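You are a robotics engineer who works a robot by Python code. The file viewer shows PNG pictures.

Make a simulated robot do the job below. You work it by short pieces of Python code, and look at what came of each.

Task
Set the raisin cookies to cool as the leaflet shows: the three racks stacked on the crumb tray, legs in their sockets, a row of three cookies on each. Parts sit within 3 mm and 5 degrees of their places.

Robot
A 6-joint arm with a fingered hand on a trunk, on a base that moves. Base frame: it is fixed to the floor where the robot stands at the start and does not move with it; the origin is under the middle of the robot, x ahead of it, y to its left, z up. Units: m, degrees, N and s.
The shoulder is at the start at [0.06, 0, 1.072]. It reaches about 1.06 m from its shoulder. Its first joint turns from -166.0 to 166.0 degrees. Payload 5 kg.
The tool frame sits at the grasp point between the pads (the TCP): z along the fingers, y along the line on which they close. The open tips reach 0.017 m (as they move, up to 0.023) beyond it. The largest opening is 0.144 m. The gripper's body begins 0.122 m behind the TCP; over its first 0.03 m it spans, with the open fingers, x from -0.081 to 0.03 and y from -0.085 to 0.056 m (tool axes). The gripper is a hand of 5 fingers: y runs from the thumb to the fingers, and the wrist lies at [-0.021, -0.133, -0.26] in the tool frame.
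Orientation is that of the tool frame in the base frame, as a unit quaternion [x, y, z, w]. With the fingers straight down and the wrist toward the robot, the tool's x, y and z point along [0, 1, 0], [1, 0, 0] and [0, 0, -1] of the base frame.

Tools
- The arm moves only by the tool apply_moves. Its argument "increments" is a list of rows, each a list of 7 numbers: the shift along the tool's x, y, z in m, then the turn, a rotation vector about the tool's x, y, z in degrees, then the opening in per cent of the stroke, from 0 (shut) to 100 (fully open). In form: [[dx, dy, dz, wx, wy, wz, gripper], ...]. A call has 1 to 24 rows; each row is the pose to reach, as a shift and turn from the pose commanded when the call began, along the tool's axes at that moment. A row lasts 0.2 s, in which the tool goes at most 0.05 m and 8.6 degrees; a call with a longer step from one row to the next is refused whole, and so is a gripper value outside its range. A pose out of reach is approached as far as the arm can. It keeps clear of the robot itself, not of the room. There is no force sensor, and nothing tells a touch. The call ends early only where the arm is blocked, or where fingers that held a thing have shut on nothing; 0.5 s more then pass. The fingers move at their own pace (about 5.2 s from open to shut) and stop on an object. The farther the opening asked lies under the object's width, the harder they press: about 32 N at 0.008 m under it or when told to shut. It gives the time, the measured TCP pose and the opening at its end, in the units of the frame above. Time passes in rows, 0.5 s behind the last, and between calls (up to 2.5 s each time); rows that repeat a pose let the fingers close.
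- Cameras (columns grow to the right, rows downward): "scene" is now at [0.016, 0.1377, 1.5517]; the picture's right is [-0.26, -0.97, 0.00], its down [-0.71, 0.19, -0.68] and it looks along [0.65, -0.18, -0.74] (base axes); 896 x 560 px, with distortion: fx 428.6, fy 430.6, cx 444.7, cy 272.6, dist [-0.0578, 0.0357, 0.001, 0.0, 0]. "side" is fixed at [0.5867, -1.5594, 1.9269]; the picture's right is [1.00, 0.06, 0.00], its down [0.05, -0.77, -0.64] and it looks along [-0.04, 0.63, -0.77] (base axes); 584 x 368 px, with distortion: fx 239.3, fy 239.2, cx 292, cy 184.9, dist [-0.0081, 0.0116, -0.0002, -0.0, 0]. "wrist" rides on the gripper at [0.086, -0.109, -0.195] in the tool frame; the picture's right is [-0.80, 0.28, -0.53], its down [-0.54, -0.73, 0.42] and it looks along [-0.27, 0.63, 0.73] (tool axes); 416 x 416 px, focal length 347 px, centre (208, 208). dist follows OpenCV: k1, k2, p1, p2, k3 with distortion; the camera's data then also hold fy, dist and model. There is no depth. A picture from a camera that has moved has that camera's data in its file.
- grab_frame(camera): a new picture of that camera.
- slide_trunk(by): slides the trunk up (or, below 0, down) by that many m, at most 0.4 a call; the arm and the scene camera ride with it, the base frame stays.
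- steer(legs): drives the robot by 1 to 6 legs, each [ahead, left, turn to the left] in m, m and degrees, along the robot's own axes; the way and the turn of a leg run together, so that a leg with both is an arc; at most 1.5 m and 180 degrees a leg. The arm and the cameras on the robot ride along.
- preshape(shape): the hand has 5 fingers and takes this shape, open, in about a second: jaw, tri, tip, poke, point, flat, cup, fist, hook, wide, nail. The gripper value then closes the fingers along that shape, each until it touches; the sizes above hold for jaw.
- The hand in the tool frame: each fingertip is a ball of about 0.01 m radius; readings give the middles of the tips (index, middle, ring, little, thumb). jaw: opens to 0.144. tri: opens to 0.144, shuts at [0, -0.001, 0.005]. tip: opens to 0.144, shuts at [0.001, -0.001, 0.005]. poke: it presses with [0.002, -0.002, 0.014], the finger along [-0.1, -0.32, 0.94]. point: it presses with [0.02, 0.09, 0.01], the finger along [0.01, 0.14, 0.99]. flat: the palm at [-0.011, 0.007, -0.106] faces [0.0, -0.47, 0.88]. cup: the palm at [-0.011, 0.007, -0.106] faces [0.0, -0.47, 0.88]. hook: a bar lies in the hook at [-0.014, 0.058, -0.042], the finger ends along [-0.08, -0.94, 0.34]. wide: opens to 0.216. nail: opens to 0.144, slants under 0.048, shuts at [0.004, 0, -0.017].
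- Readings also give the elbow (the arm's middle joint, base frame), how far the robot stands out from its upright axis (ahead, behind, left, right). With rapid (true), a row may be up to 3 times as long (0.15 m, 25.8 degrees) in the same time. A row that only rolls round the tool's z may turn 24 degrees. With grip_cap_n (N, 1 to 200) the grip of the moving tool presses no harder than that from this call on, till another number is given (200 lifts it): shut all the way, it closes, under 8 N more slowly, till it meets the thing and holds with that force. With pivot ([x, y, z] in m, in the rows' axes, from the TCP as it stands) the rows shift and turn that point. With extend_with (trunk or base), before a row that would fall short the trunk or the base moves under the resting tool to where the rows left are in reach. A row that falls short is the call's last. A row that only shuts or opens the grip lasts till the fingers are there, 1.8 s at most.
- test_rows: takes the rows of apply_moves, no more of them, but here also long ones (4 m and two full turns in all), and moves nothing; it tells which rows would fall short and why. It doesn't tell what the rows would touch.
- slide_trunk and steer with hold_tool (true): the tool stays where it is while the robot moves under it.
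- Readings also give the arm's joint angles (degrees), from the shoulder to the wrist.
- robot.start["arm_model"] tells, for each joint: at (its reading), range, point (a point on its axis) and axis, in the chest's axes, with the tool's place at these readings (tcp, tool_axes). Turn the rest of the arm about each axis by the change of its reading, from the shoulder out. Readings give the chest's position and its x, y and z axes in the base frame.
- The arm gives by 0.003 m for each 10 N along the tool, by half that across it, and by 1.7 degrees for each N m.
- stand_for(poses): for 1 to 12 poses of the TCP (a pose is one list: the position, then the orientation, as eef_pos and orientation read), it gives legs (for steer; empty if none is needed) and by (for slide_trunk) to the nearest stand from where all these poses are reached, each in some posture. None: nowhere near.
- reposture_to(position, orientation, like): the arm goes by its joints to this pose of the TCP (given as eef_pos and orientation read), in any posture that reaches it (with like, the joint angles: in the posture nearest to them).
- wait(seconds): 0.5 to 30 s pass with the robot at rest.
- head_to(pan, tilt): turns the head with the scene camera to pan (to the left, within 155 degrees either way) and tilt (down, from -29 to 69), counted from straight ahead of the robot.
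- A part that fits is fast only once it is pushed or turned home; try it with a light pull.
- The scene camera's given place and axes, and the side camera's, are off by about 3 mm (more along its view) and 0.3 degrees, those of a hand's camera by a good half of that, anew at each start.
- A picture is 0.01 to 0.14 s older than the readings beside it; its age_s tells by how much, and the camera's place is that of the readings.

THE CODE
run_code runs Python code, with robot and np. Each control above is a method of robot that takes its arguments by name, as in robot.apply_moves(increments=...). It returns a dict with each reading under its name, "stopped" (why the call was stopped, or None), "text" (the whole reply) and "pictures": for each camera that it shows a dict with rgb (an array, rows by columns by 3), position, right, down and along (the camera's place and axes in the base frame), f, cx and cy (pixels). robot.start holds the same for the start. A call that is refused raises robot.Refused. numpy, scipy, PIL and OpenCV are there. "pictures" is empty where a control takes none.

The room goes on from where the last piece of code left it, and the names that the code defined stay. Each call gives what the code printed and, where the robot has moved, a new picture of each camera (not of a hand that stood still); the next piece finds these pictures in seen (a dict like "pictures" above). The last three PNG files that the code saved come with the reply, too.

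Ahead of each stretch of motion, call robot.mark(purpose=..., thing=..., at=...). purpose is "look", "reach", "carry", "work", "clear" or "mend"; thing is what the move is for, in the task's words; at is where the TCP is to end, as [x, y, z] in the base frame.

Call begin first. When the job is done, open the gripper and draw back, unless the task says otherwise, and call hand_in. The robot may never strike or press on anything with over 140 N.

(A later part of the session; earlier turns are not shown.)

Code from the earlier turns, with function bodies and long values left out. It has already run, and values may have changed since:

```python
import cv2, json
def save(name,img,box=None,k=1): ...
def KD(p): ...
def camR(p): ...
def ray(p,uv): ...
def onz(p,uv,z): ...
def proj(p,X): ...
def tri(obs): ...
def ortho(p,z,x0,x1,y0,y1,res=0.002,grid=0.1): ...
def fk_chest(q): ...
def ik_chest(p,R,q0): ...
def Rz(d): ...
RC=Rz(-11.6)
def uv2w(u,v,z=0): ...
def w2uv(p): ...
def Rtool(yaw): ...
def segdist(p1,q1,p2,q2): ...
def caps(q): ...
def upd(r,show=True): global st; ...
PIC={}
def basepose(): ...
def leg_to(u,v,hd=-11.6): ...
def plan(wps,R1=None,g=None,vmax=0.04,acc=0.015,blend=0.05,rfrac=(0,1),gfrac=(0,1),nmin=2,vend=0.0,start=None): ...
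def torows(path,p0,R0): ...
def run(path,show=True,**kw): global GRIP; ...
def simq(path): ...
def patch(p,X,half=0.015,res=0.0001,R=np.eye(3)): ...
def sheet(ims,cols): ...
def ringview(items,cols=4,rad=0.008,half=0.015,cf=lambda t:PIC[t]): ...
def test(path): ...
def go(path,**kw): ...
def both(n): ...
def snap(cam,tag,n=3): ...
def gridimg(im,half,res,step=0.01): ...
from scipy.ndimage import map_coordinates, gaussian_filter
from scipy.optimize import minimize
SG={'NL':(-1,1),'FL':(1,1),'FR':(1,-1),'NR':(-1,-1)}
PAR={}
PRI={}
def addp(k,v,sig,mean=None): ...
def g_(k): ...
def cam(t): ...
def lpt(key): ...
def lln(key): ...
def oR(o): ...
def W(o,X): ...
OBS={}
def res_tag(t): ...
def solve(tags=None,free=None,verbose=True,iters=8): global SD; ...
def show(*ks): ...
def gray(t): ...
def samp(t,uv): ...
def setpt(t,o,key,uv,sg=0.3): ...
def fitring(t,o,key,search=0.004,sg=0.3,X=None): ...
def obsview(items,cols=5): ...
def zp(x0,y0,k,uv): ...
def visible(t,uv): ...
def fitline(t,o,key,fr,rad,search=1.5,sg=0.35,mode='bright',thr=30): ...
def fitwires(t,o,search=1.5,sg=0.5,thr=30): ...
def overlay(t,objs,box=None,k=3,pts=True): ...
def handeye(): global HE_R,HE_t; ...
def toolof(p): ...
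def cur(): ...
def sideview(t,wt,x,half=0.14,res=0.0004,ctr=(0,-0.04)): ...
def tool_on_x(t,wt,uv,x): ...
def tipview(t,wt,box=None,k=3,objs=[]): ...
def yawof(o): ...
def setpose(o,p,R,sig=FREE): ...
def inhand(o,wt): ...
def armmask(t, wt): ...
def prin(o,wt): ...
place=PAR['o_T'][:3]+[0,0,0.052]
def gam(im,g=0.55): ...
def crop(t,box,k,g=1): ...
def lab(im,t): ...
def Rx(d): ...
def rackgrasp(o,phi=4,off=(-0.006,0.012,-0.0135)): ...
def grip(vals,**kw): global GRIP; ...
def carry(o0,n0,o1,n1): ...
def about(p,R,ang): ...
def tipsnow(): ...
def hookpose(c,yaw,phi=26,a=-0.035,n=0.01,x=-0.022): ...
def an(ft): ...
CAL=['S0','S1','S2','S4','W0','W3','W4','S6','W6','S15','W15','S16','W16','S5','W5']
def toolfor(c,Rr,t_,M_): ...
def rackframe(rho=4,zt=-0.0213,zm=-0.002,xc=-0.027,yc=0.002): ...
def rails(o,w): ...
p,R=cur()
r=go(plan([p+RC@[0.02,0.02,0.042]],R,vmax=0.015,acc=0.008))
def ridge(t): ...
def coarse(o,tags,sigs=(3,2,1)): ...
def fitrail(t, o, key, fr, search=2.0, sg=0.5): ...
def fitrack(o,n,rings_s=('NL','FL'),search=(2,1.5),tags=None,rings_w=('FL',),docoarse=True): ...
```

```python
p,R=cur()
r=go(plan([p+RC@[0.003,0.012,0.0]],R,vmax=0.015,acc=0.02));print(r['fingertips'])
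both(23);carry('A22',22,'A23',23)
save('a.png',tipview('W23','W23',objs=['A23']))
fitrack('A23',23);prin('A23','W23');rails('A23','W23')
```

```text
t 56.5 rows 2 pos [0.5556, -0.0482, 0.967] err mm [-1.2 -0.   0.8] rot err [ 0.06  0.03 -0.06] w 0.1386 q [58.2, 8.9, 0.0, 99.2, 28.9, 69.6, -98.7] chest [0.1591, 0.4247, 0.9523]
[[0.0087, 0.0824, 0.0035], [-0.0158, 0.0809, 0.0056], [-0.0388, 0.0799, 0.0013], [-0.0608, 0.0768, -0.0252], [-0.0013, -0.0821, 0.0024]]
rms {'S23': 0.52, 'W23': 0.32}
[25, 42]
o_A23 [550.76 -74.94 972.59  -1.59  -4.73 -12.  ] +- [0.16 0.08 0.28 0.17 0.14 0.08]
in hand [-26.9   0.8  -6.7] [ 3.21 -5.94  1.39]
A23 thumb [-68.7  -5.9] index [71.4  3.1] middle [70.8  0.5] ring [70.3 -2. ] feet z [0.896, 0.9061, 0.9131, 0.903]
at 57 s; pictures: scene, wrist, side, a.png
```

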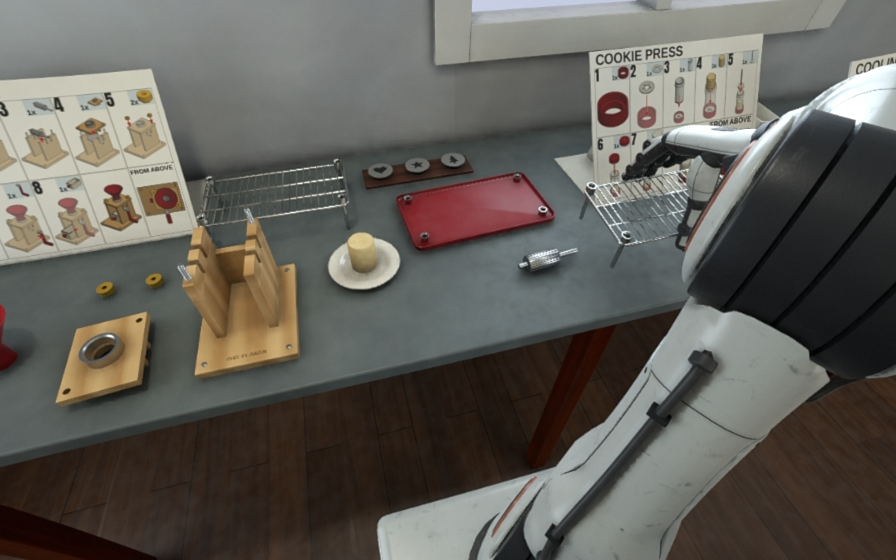

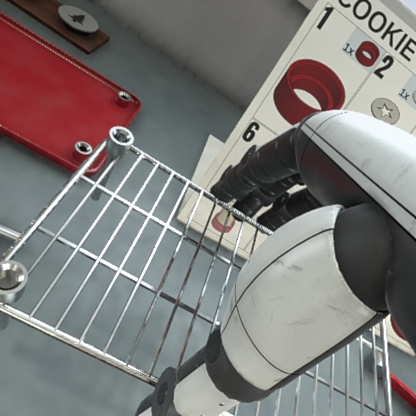

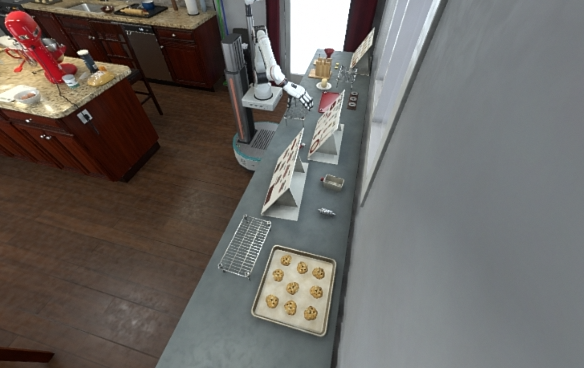

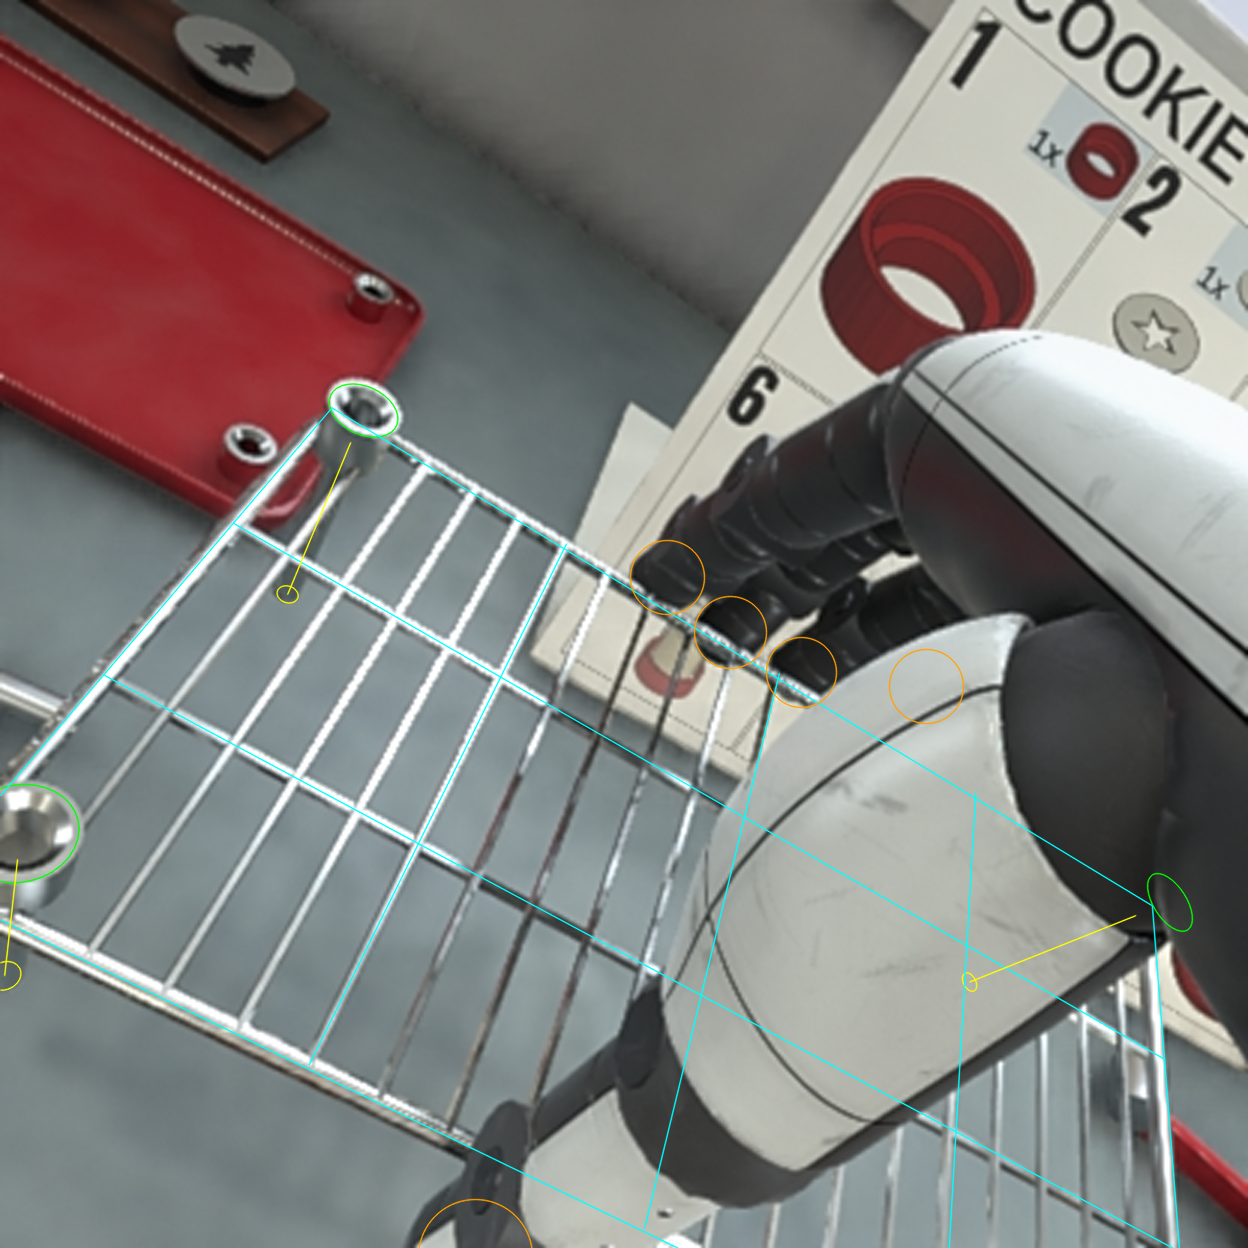

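```python
t_,M_=inhand('A23','W23')
def seatpose(base,h):
    top=PAR['o_'+base][:3]+([0,0,g_('hs')] if not base.startswith('T') else 0);return top+[0,0,g_('hf')+h],Rz(yawof(base))
pT,RT=toolfor(*seatpose('T',0.009),t_,M_)
w1=toolfor(uv2w(0.615,0.27,0.982),oR('T'),t_,M_)[0]
robot.mark(purpose='carry',thing='first rack',at=(pT-[0,0,0.02]).tolist())
path=plan([w1,pT+RC@[-0.02,-0.008,0.014],pT],RT,vmax=0.046,acc=0.02,blend=0.08,rfrac=(0,.4))
print([w2uv(p+R@t_).round(3).tolist() for p,R,g in path])
r=go(path);print(r['fingertips'])
both(24);carry('A23',23,'A24',24)
save('a.png',tipview('W24','W24',objs=['A24']))
fitrack('A24',24);prin('A24','W24');rails('A24','W24')
save('b.png',tipview('S24','W24',(370,110,590,270),6,objs=['A24','T']))
```

```text
[[0.557, 0.047, 0.973], [0.565, 0.074, 0.974], [0.575, 0.114, 0.975], [0.586, 0.156, 0.977], [0.597, 0.197, 0.979], [0.612, 0.237, 0.98], [0.636, 0.272, 0.979], [0.67, 0.297, 0.977], [0.704, 0.313, 0.972], [0.728, 0.325, 0.968], [0.742, 0.331, 0.96], [0.747, 0.333, 0.957]]
t 60.0 rows 12 pos [0.8012, 0.2008, 0.9523] err mm [ 0.1 -2.3 -1.2] rot err [-0.37  0.12  0.24] w 0.1386 q [16.8, 8.6, 0.0, 100.0, 18.7, 44.9, -50.6] chest [0.1589, 0.4262, 0.9523]
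[[0.0087, 0.0824, 0.0035], [-0.0161, 0.0804, 0.0056], [-0.0388, 0.0799, 0.0013], [-0.0608, 0.0768, -0.0252], [0.0001, -0.0816, 0.0023]]
rms {'S24': 0.67, 'W24': 1.0}
[54, 30]
o_A24 [798.42 173.66 955.24   0.2    0.03  -8.62] +- [0.18 0.07 0.18 0.11 0.16 0.09]
in hand [-26.7   0.2  -6.1] [ 3.13 -5.38  1.98]
A24 thumb [-68.9  -5.5] index [71.2  3.2] middle [70.4  0.9] ring [69.7 -1.3] feet z [0.8874, 0.8873, 0.8865, 0.8865]
at 60 s; pictures: scene, wrist, side, a.png, b.png
```

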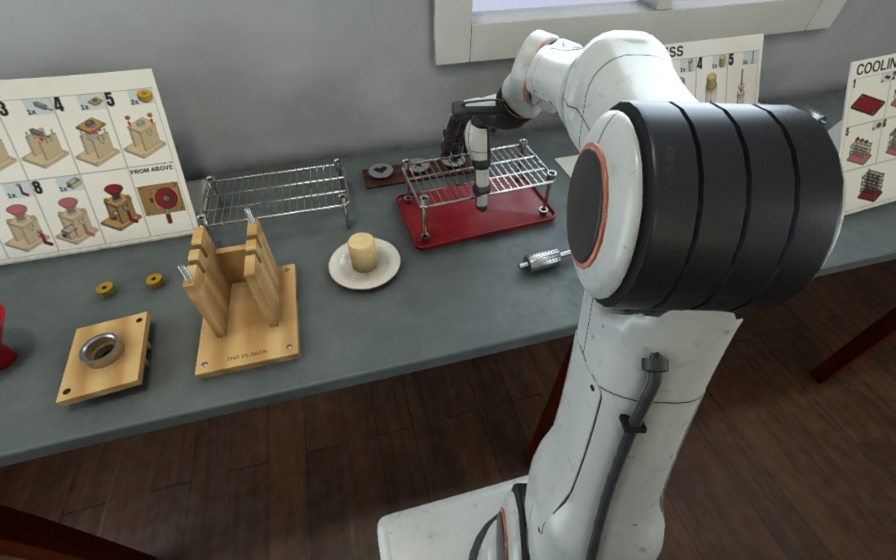

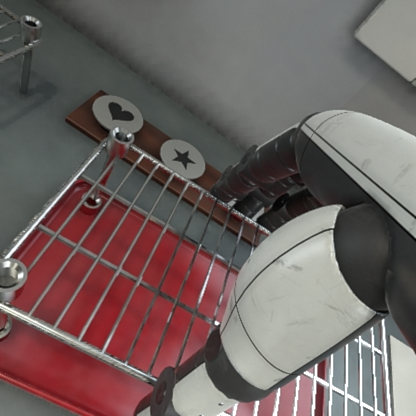

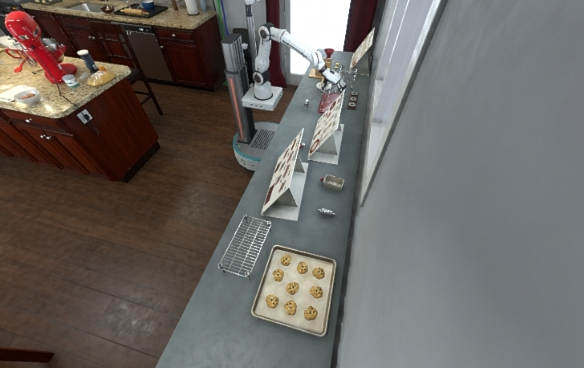

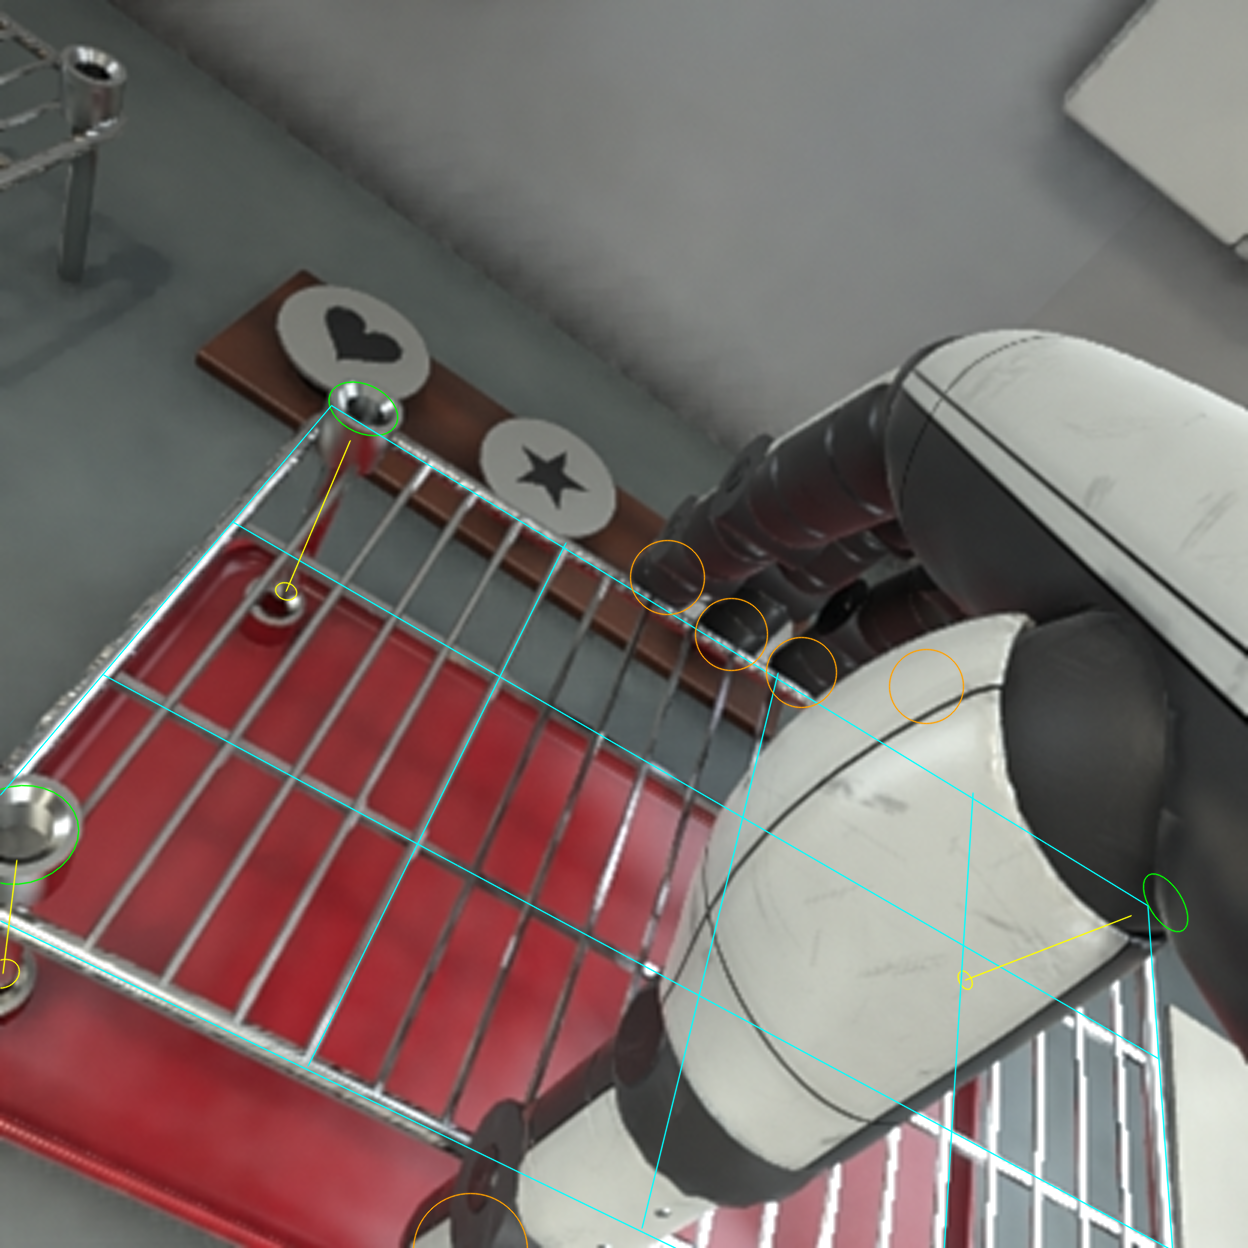

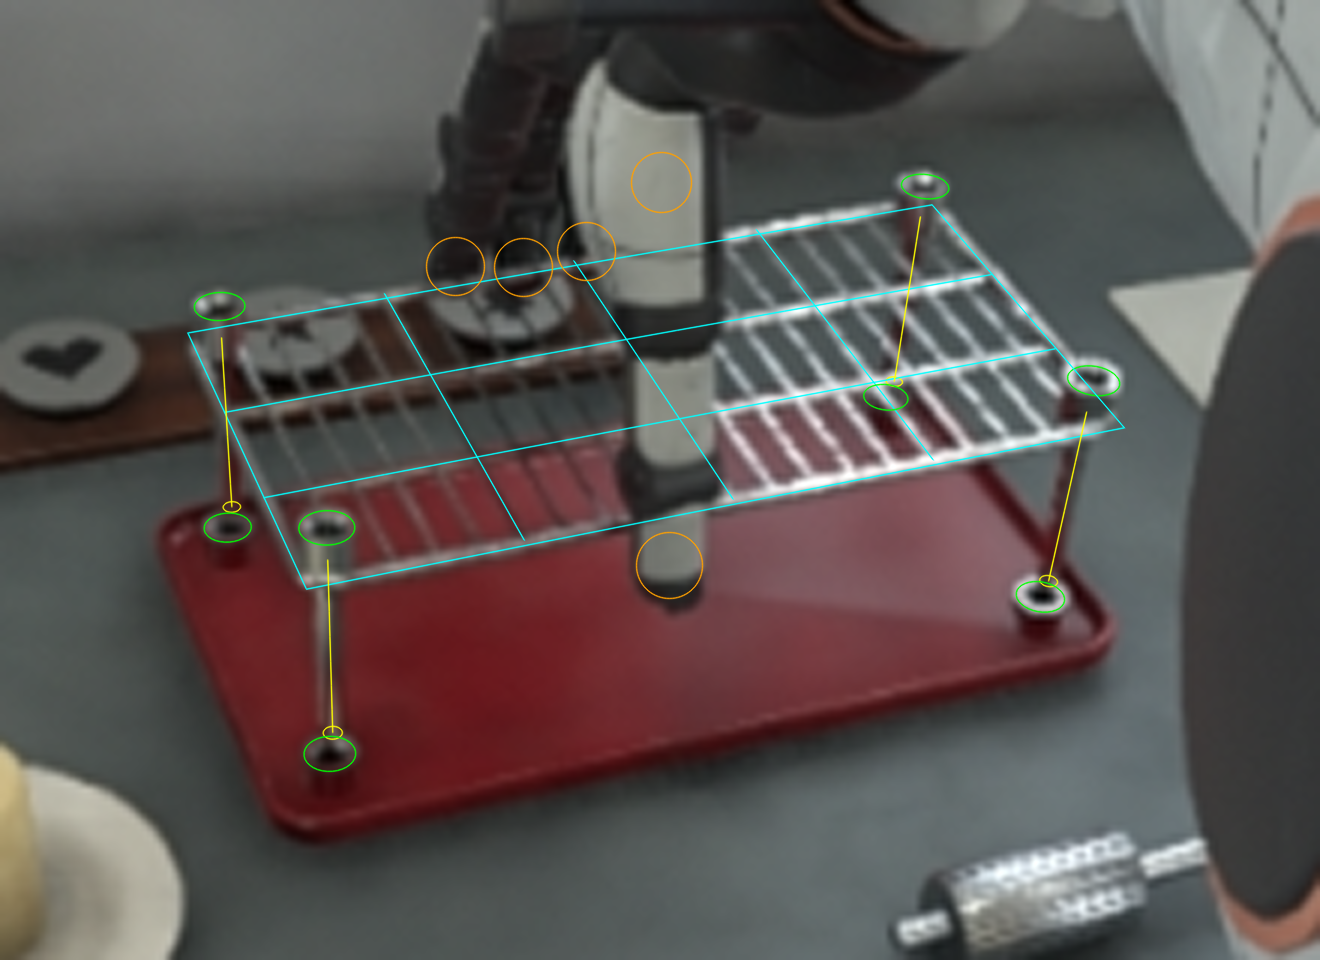

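```python
for k in ['NL','FL']: OBS['S24'].pop(('A24',('leg',k)),None)
it=[('S24','T',('sock',k)) for k in ['NL','FL','NR']]+[('W24','T',('sock','FL'))]+[('S24','A24',('ring',k)) for k in SG]+[('W24','A24',('ring','FL')),('W24','A24',('ring','NL'))]+[(t,'T',('sock',k)) for t in ['W22','W23','W20'] for k in ['NR','FR']]
for t,o,k in it: print(t,o,k,fitring(t,o,k,0.003,0.3 if t[0]=='S' else 0.4))
save('a.png',obsview(it,6),k=0.8)
CAL+=['S24','W24','S22','W22','S23','W23','S13','W13']
solve(CAL);show('o_T','o_A24','m_scene','m_wrist','f_wrist','f_scene','a','b','hs','hf','s','A','B','zr');handeye()
def feet(o,base):
    for n in SG:
        top=W(base,lpt(('sock' if base.startswith('T') else 'ring',n)));print(n,(oR(base).T@(W(o,lpt(('foot',n)))-top)*1000).round(1))
feet('A24','T')
def closeups(n,objs,items):
    ims=[]
    for pts in (0,1):
      for t,o,key in items:
        t+=str(n);u=np.round(proj(cam(t),W(o,lpt(key)))[0]).astype(int);h=12 if t[0]=='S' else 24;u=np.clip(u,h,None)
        ims.append(lab(gam(overlay(t,objs if pts else [],(u[0]-h,u[1]-h,u[0]+h,u[1]+h),120//h,False),.7),t+key[1]))
    return sheet(ims,len(items))
save('b.png',closeups(24,['A24','T'],[('S','A24',('foot',k)) for k in SG]+[('W','A24',('foot',k)) for k in ['FL','NL']]))
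```

```text
S24 T ('sock', 'NL') [ 0.  -0.8]
S24 T ('sock', 'FL') [0.  0.2]
S24 T ('sock', 'NR') [-1.  -0.4]
W24 T ('sock', 'FL') [-0.8 -0.6]
S24 A24 ('ring', 'NL') [ 0.4 -0.2]
S24 A24 ('ring', 'FL') [-0.6  0.6]
S24 A24 ('ring', 'FR') [1.  0.8]
S24 A24 ('ring', 'NR') [ 1.8 -0.4]
W24 A24 ('ring', 'FL') [-1.  -0.4]
W24 A24 ('ring', 'NL') [ 0.4 -1.4]
W22 T ('sock', 'NR') [-0.2 -0.4]
W22 T ('sock', 'FR') [-0.2 -0.2]
W23 T ('sock', 'NR') [0.4 0.4]
W23 T ('sock', 'FR') [0.2 0.2]
W20 T ('sock', 'NR') [0.8 0.4]
W20 T ('sock', 'FR') [0.2 0.4]
rms {'S0': 0.29, 'S1': 0.2, 'S2': 0.29, 'S4': 0.28, 'W0': 0.98, 'W3': 0.67, 'W4': 0.22, 'S6': 0.22, 'W6': 0.34, 'S15': 0.21, 'W15': 0.32, 'S16': 0.48, 'W16': 0.35, 'S5': 0.23, 'W5': 0.18, 'S24': 0.48, 'W24': 1.24, 'S22': 0.4, 'W22': 0.48, 'S23': 0.42, 'W23': 0.31, 'S13': 0.26, 'W13': 0.35}
o_T [798.31 175.43 880.02   0.    -0.    -8.26] +- [1.05 1.24 1.34 0.03 0.03 0.05]
o_A24 [799.07 173.52 955.27   0.15   0.1   -8.42] +- [1.   1.21 1.31 0.12 0.17 0.09]
m_scene [ 0.57  1.1  -2.01  0.04  0.28 -0.42] +- [1.26 1.38 1.72 0.06 0.05 0.03]
m_wrist [-0.82 -0.31 -0.86 -0.04 -0.04  0.05] +- [1.18 1.16 1.18 0.05 0.05 0.04]
f_wrist [0.76] +- [1.48]
f_scene [0.67] +- [1.66]
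a [61.07] +- [0.08]
b [126.2] +- [0.08]
hs [11.68] +- [0.15]
hf [68.35] +- [0.77]
s [13.52] +- [0.01]
A [70.37] +- [0.12]
B [135.66] +- [0.14]
zr [-2.06] +- [0.21]
NL [ 1.3 -1.4  7.3]
FL [ 1.3 -1.8  7.1]
FR [ 0.6 -1.8  6.5]
NR [ 0.6 -1.4  6.7]
at 60 s; pictures: a.png, b.png
```

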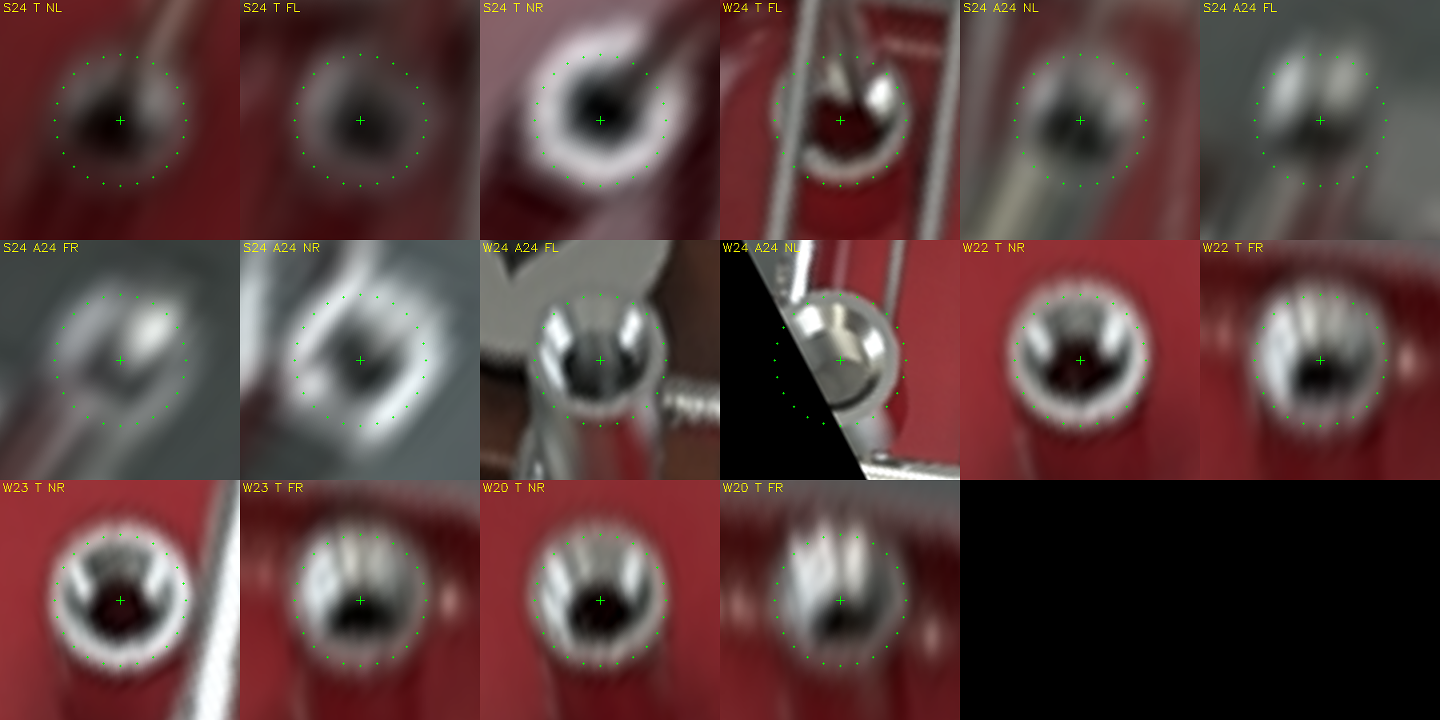

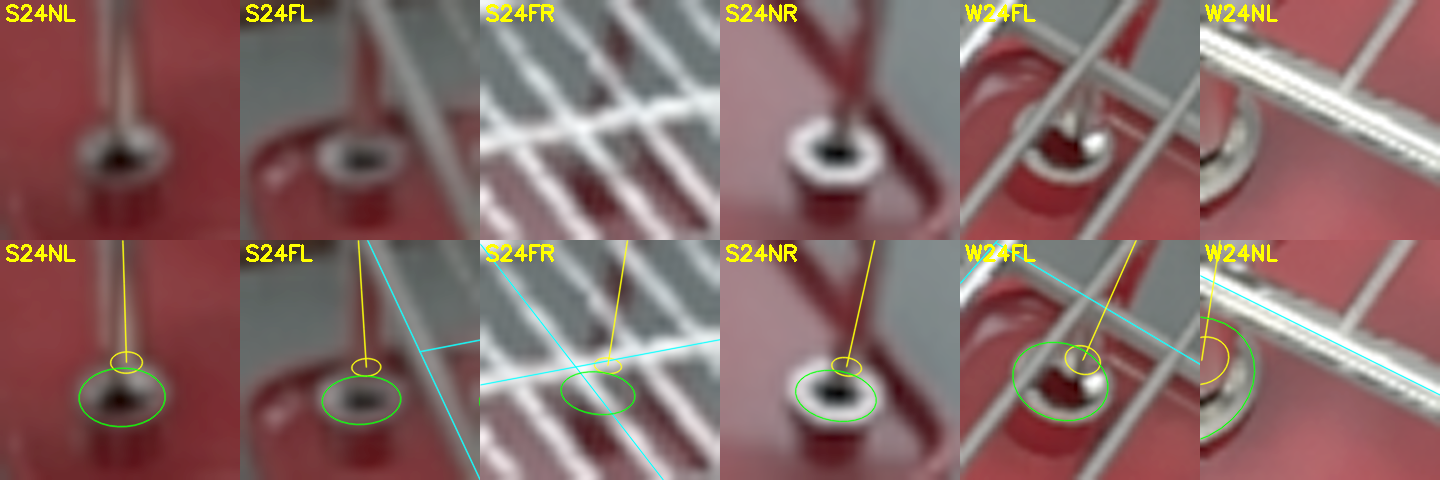

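```python
del OBS['W24'][('A24',('ring','NL'))]
p,R=cur();d=oR('T')@[-0.0006,0.0015,0]
r=go(plan([p+d+[0,0,-0.003],p+d+[0,0,-0.019]],Rz(0.2)@R,vmax=0.005,acc=0.004,blend=0.002,rfrac=(0,.4)));print(r['fingertips'])
both(25);carry('A24',24,'A25',25)
def fitrack2(o,n,rings=('NL','FL','NR','FR'),**kw):
    fitrack(o,n,rings,**kw)
    for k in SG: OBS['S%s'%n].pop((o,('leg',k)),None)
    solve(kw.get('tags') or ['S%s'%n,'W%s'%n],['o_'+o],verbose=False)
fitrack2('A25',25);prin('A25','W25');rails('A25','W25');feet('A25','T');print(PIC['S24']['position'],PIC['S25']['position'])
save('b.png',closeups(25,['A25','T'],[('S','T',('sock',k)) for k in SG]+[('W','T',('sock',k)) for k in ['FL','NL']]))
```

```text
t 61.4 rows 6 pos [0.8012, 0.2042, 0.9372] err mm [-0.   2.   5.4] rot err [-0.07  0.35 -0.37] w 0.1391 q [16.5, 9.2, 0.0, 101.3, 19.6, 43.0, -50.6] chest [0.1586, 0.4263, 0.9524]
[[0.0078, 0.0814, 0.0036], [-0.0161, 0.0804, 0.0056], [-0.0388, 0.0799, 0.0013], [-0.0608, 0.0768, -0.0252], [-0.0007, -0.0825, 0.0033]]
rms {'S25': 0.91, 'W25': 0.83}
[54, 26]
o_A25 [797.59 176.84 939.72   0.05  -1.36  -8.5 ] +- [0.15 0.07 0.17 0.1  0.16 0.07]
in hand [-27.4  -0.3  -4.3] [ 1.46 -5.46  1.68]
A25 thumb [-69.6  -1.5] index [70.7  3.1] middle [70.   0.7] ring [69.3 -1.5] feet z [0.8701, 0.8729, 0.8728, 0.87]
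NL [ 1.2  1.6 -9.9]
FL [ 1.2  0.9 -7.1]
FR [-0.2  1.  -7.2]
NR [ -0.2   1.6 -10. ]
[0.205  0.5538 1.4316] [0.2046 0.554  1.4317]
at 61 s; pictures: scene, wrist, side, b.png
```

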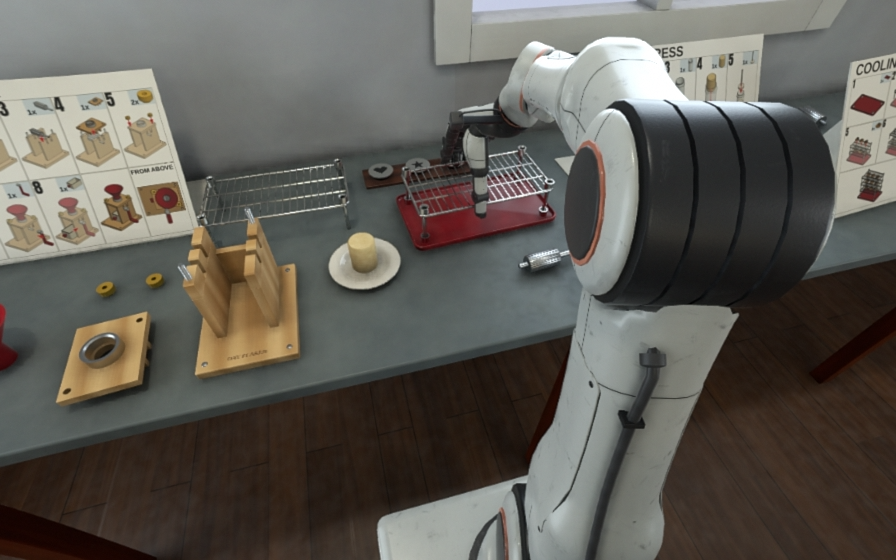

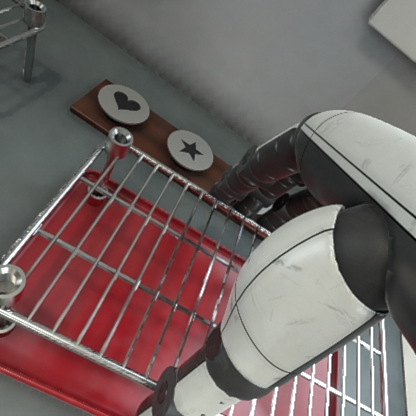

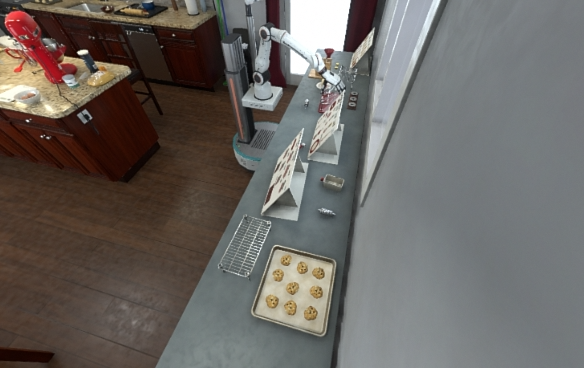

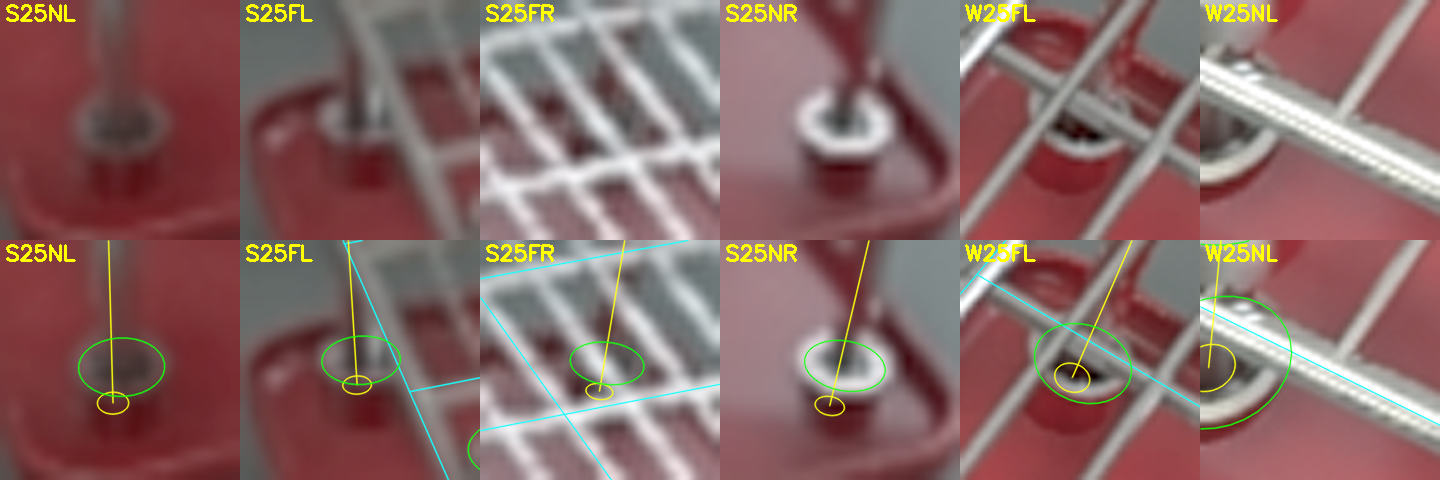

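```python
p,R=cur()
robot.mark(purpose='clear',thing='first rack',at=(p+[0,0,0.06]).tolist())
r=grip([77]);print(tipsnow())
both(26);print((cur()[0]-p)*1000,PIC['S26']['position'])
setpose('A26',PAR['o_A25'][:3]-[0,0,.002],oR('T'));fitrack2('A26',26);feet('A26','T')
save('a.png',overlay('W26',['A26','T']))
save('b.png',closeups(26,['A26','T'],[('S','T',('sock',k)) for k in SG]+[('W','T',('sock',k)) for k in ['FL','NL']]))
```

```text
t 63.1 None w 0.1659 [[0.0076, 0.0933, -0.0026], [-0.0159, 0.0935, -0.001], [-0.0388, 0.093, -0.0058], [-0.0596, 0.0866, -0.0325], [0.0003, -0.0949, -0.0042]]
[[ 0.0082  0.0948 -0.0019]
 [-0.0162  0.0945 -0.0012]
 [-0.0391  0.0944 -0.0054]
 [-0.0606  0.0895 -0.0319]
 [-0.0002 -0.0938 -0.0034]]
[-0.9789  0.0624 -5.197 ] [0.2049 0.5539 1.4316]
rms {'S26': 0.65, 'W26': 0.8}
[52, 29]
o_A26 [797.03 176.42 937.98  -0.03  -0.2   -8.42] +- [0.15 0.07 0.17 0.1  0.15 0.08]
NL [ -0.9   0.9 -10.6]
FL [ -0.9   0.6 -10.2]
FR [ -1.6   0.6 -10.2]
NR [ -1.6   0.9 -10.5]
at 63 s; pictures: scene, wrist, side, a.png, b.png
```

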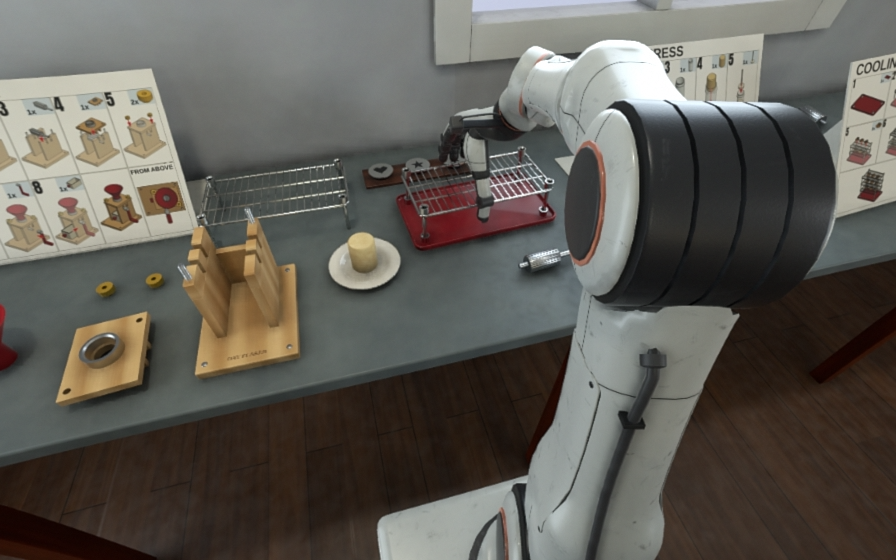

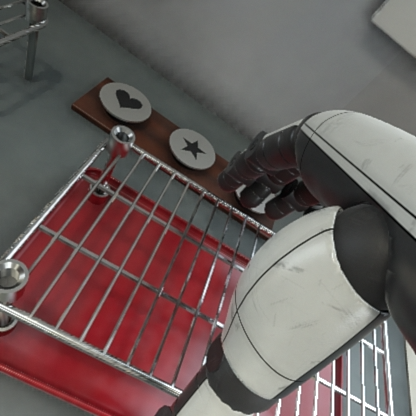

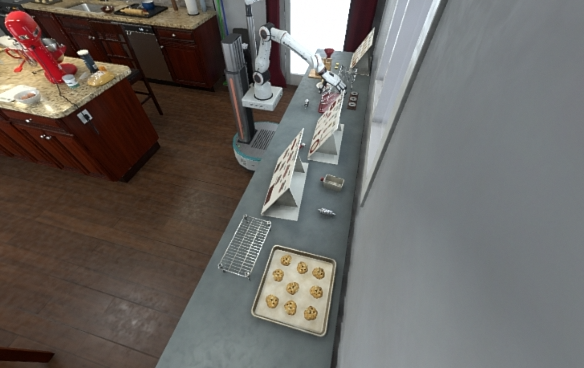

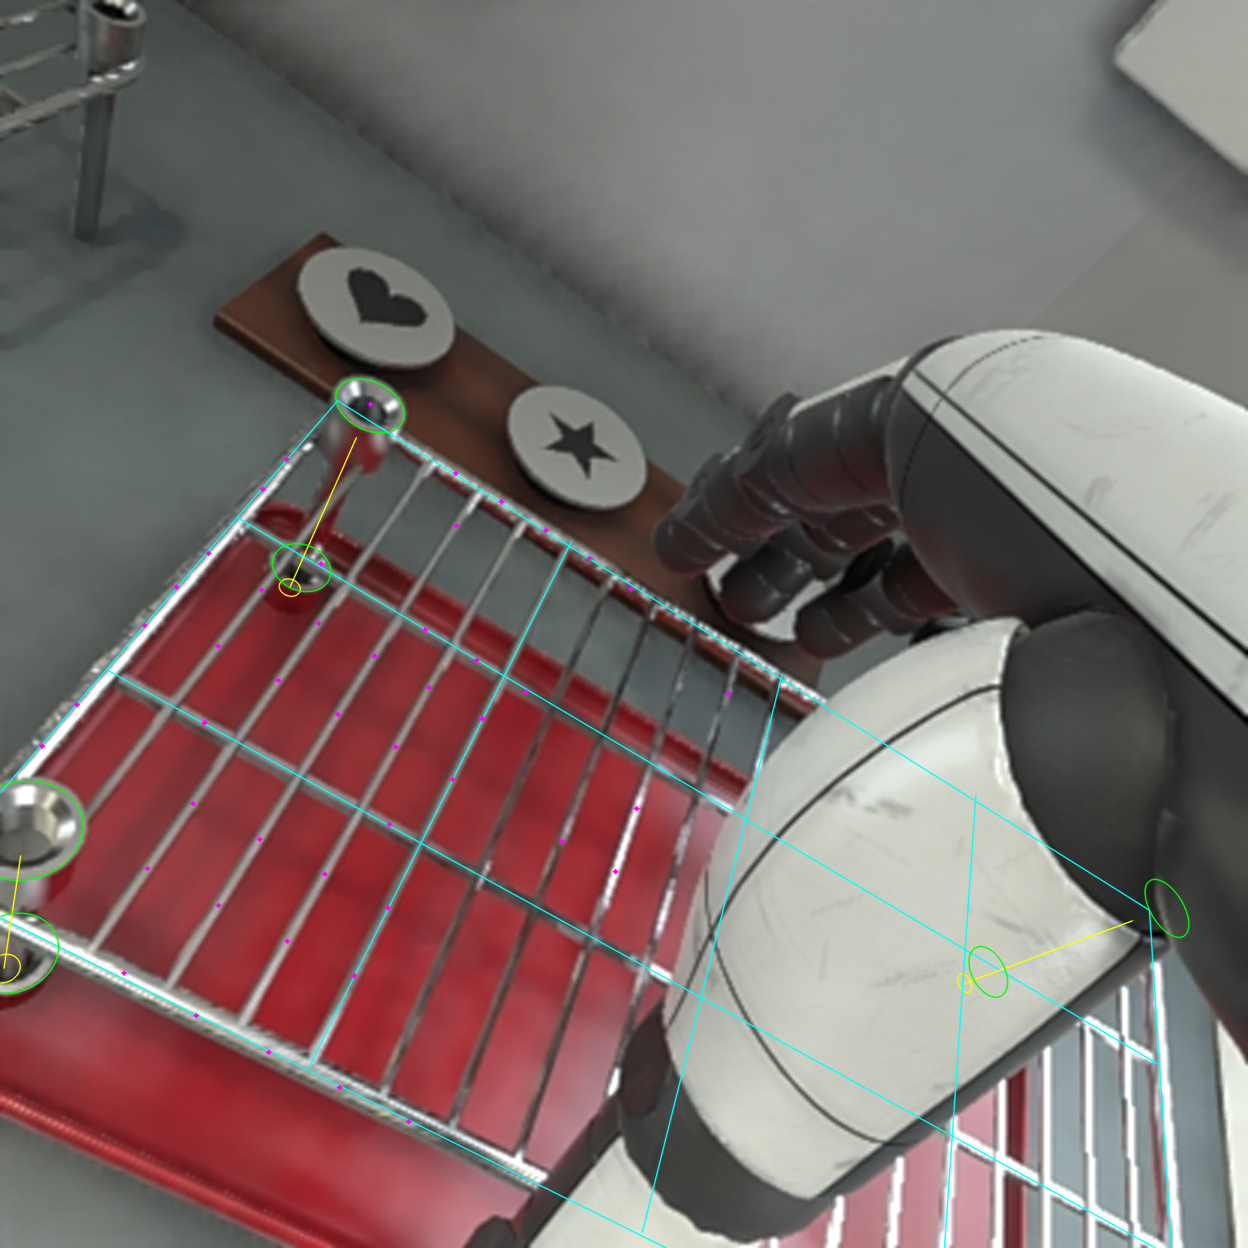

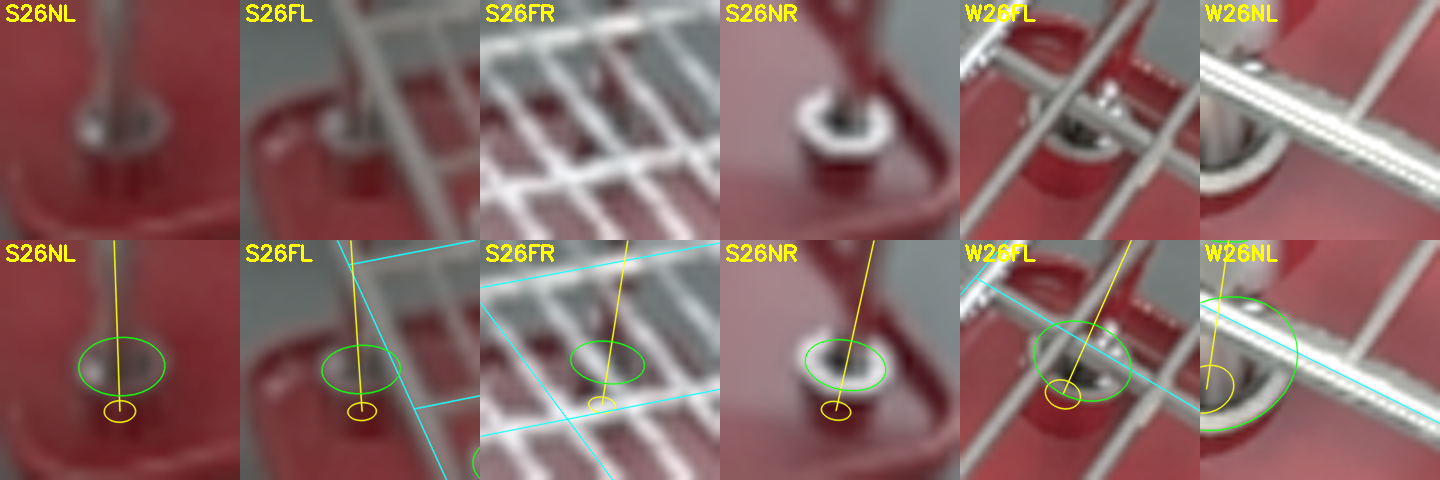

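```python
def ana(t1,t2,k=3):
    a=cv2.resize(gray(t1),None,fx=k,fy=k,interpolation=cv2.INTER_CUBIC);b=cv2.resize(gray(t2),None,fx=k,fy=k,interpolation=cv2.INTER_CUBIC)
    return gam(np.clip(np.stack([a,b,b],2),0,255),.7)
save('a.png',ana('W24','W25'))
save('b.png',sheet([crop('S%d'%n,(385,130,570,260),4,.7) for n in (24,25,26,16)],2))
snap('side','D26',8);save('c.png',crop('D26',(210,205,345,345),9))
for n in (24,25,26): print(toolof(PIC['W%d'%n])[0],PIC['W%d'%n]['st']['eef_pos'])
```

```text
[0.8016 0.2007 0.9517] [0.8012, 0.2008, 0.9523]
[0.8012 0.2043 0.9382] [0.8012, 0.2042, 0.9372]
[0.8002 0.2043 0.933 ] [0.801, 0.2046, 0.9324]
at 63 s; pictures: a.png, b.png, c.png
```

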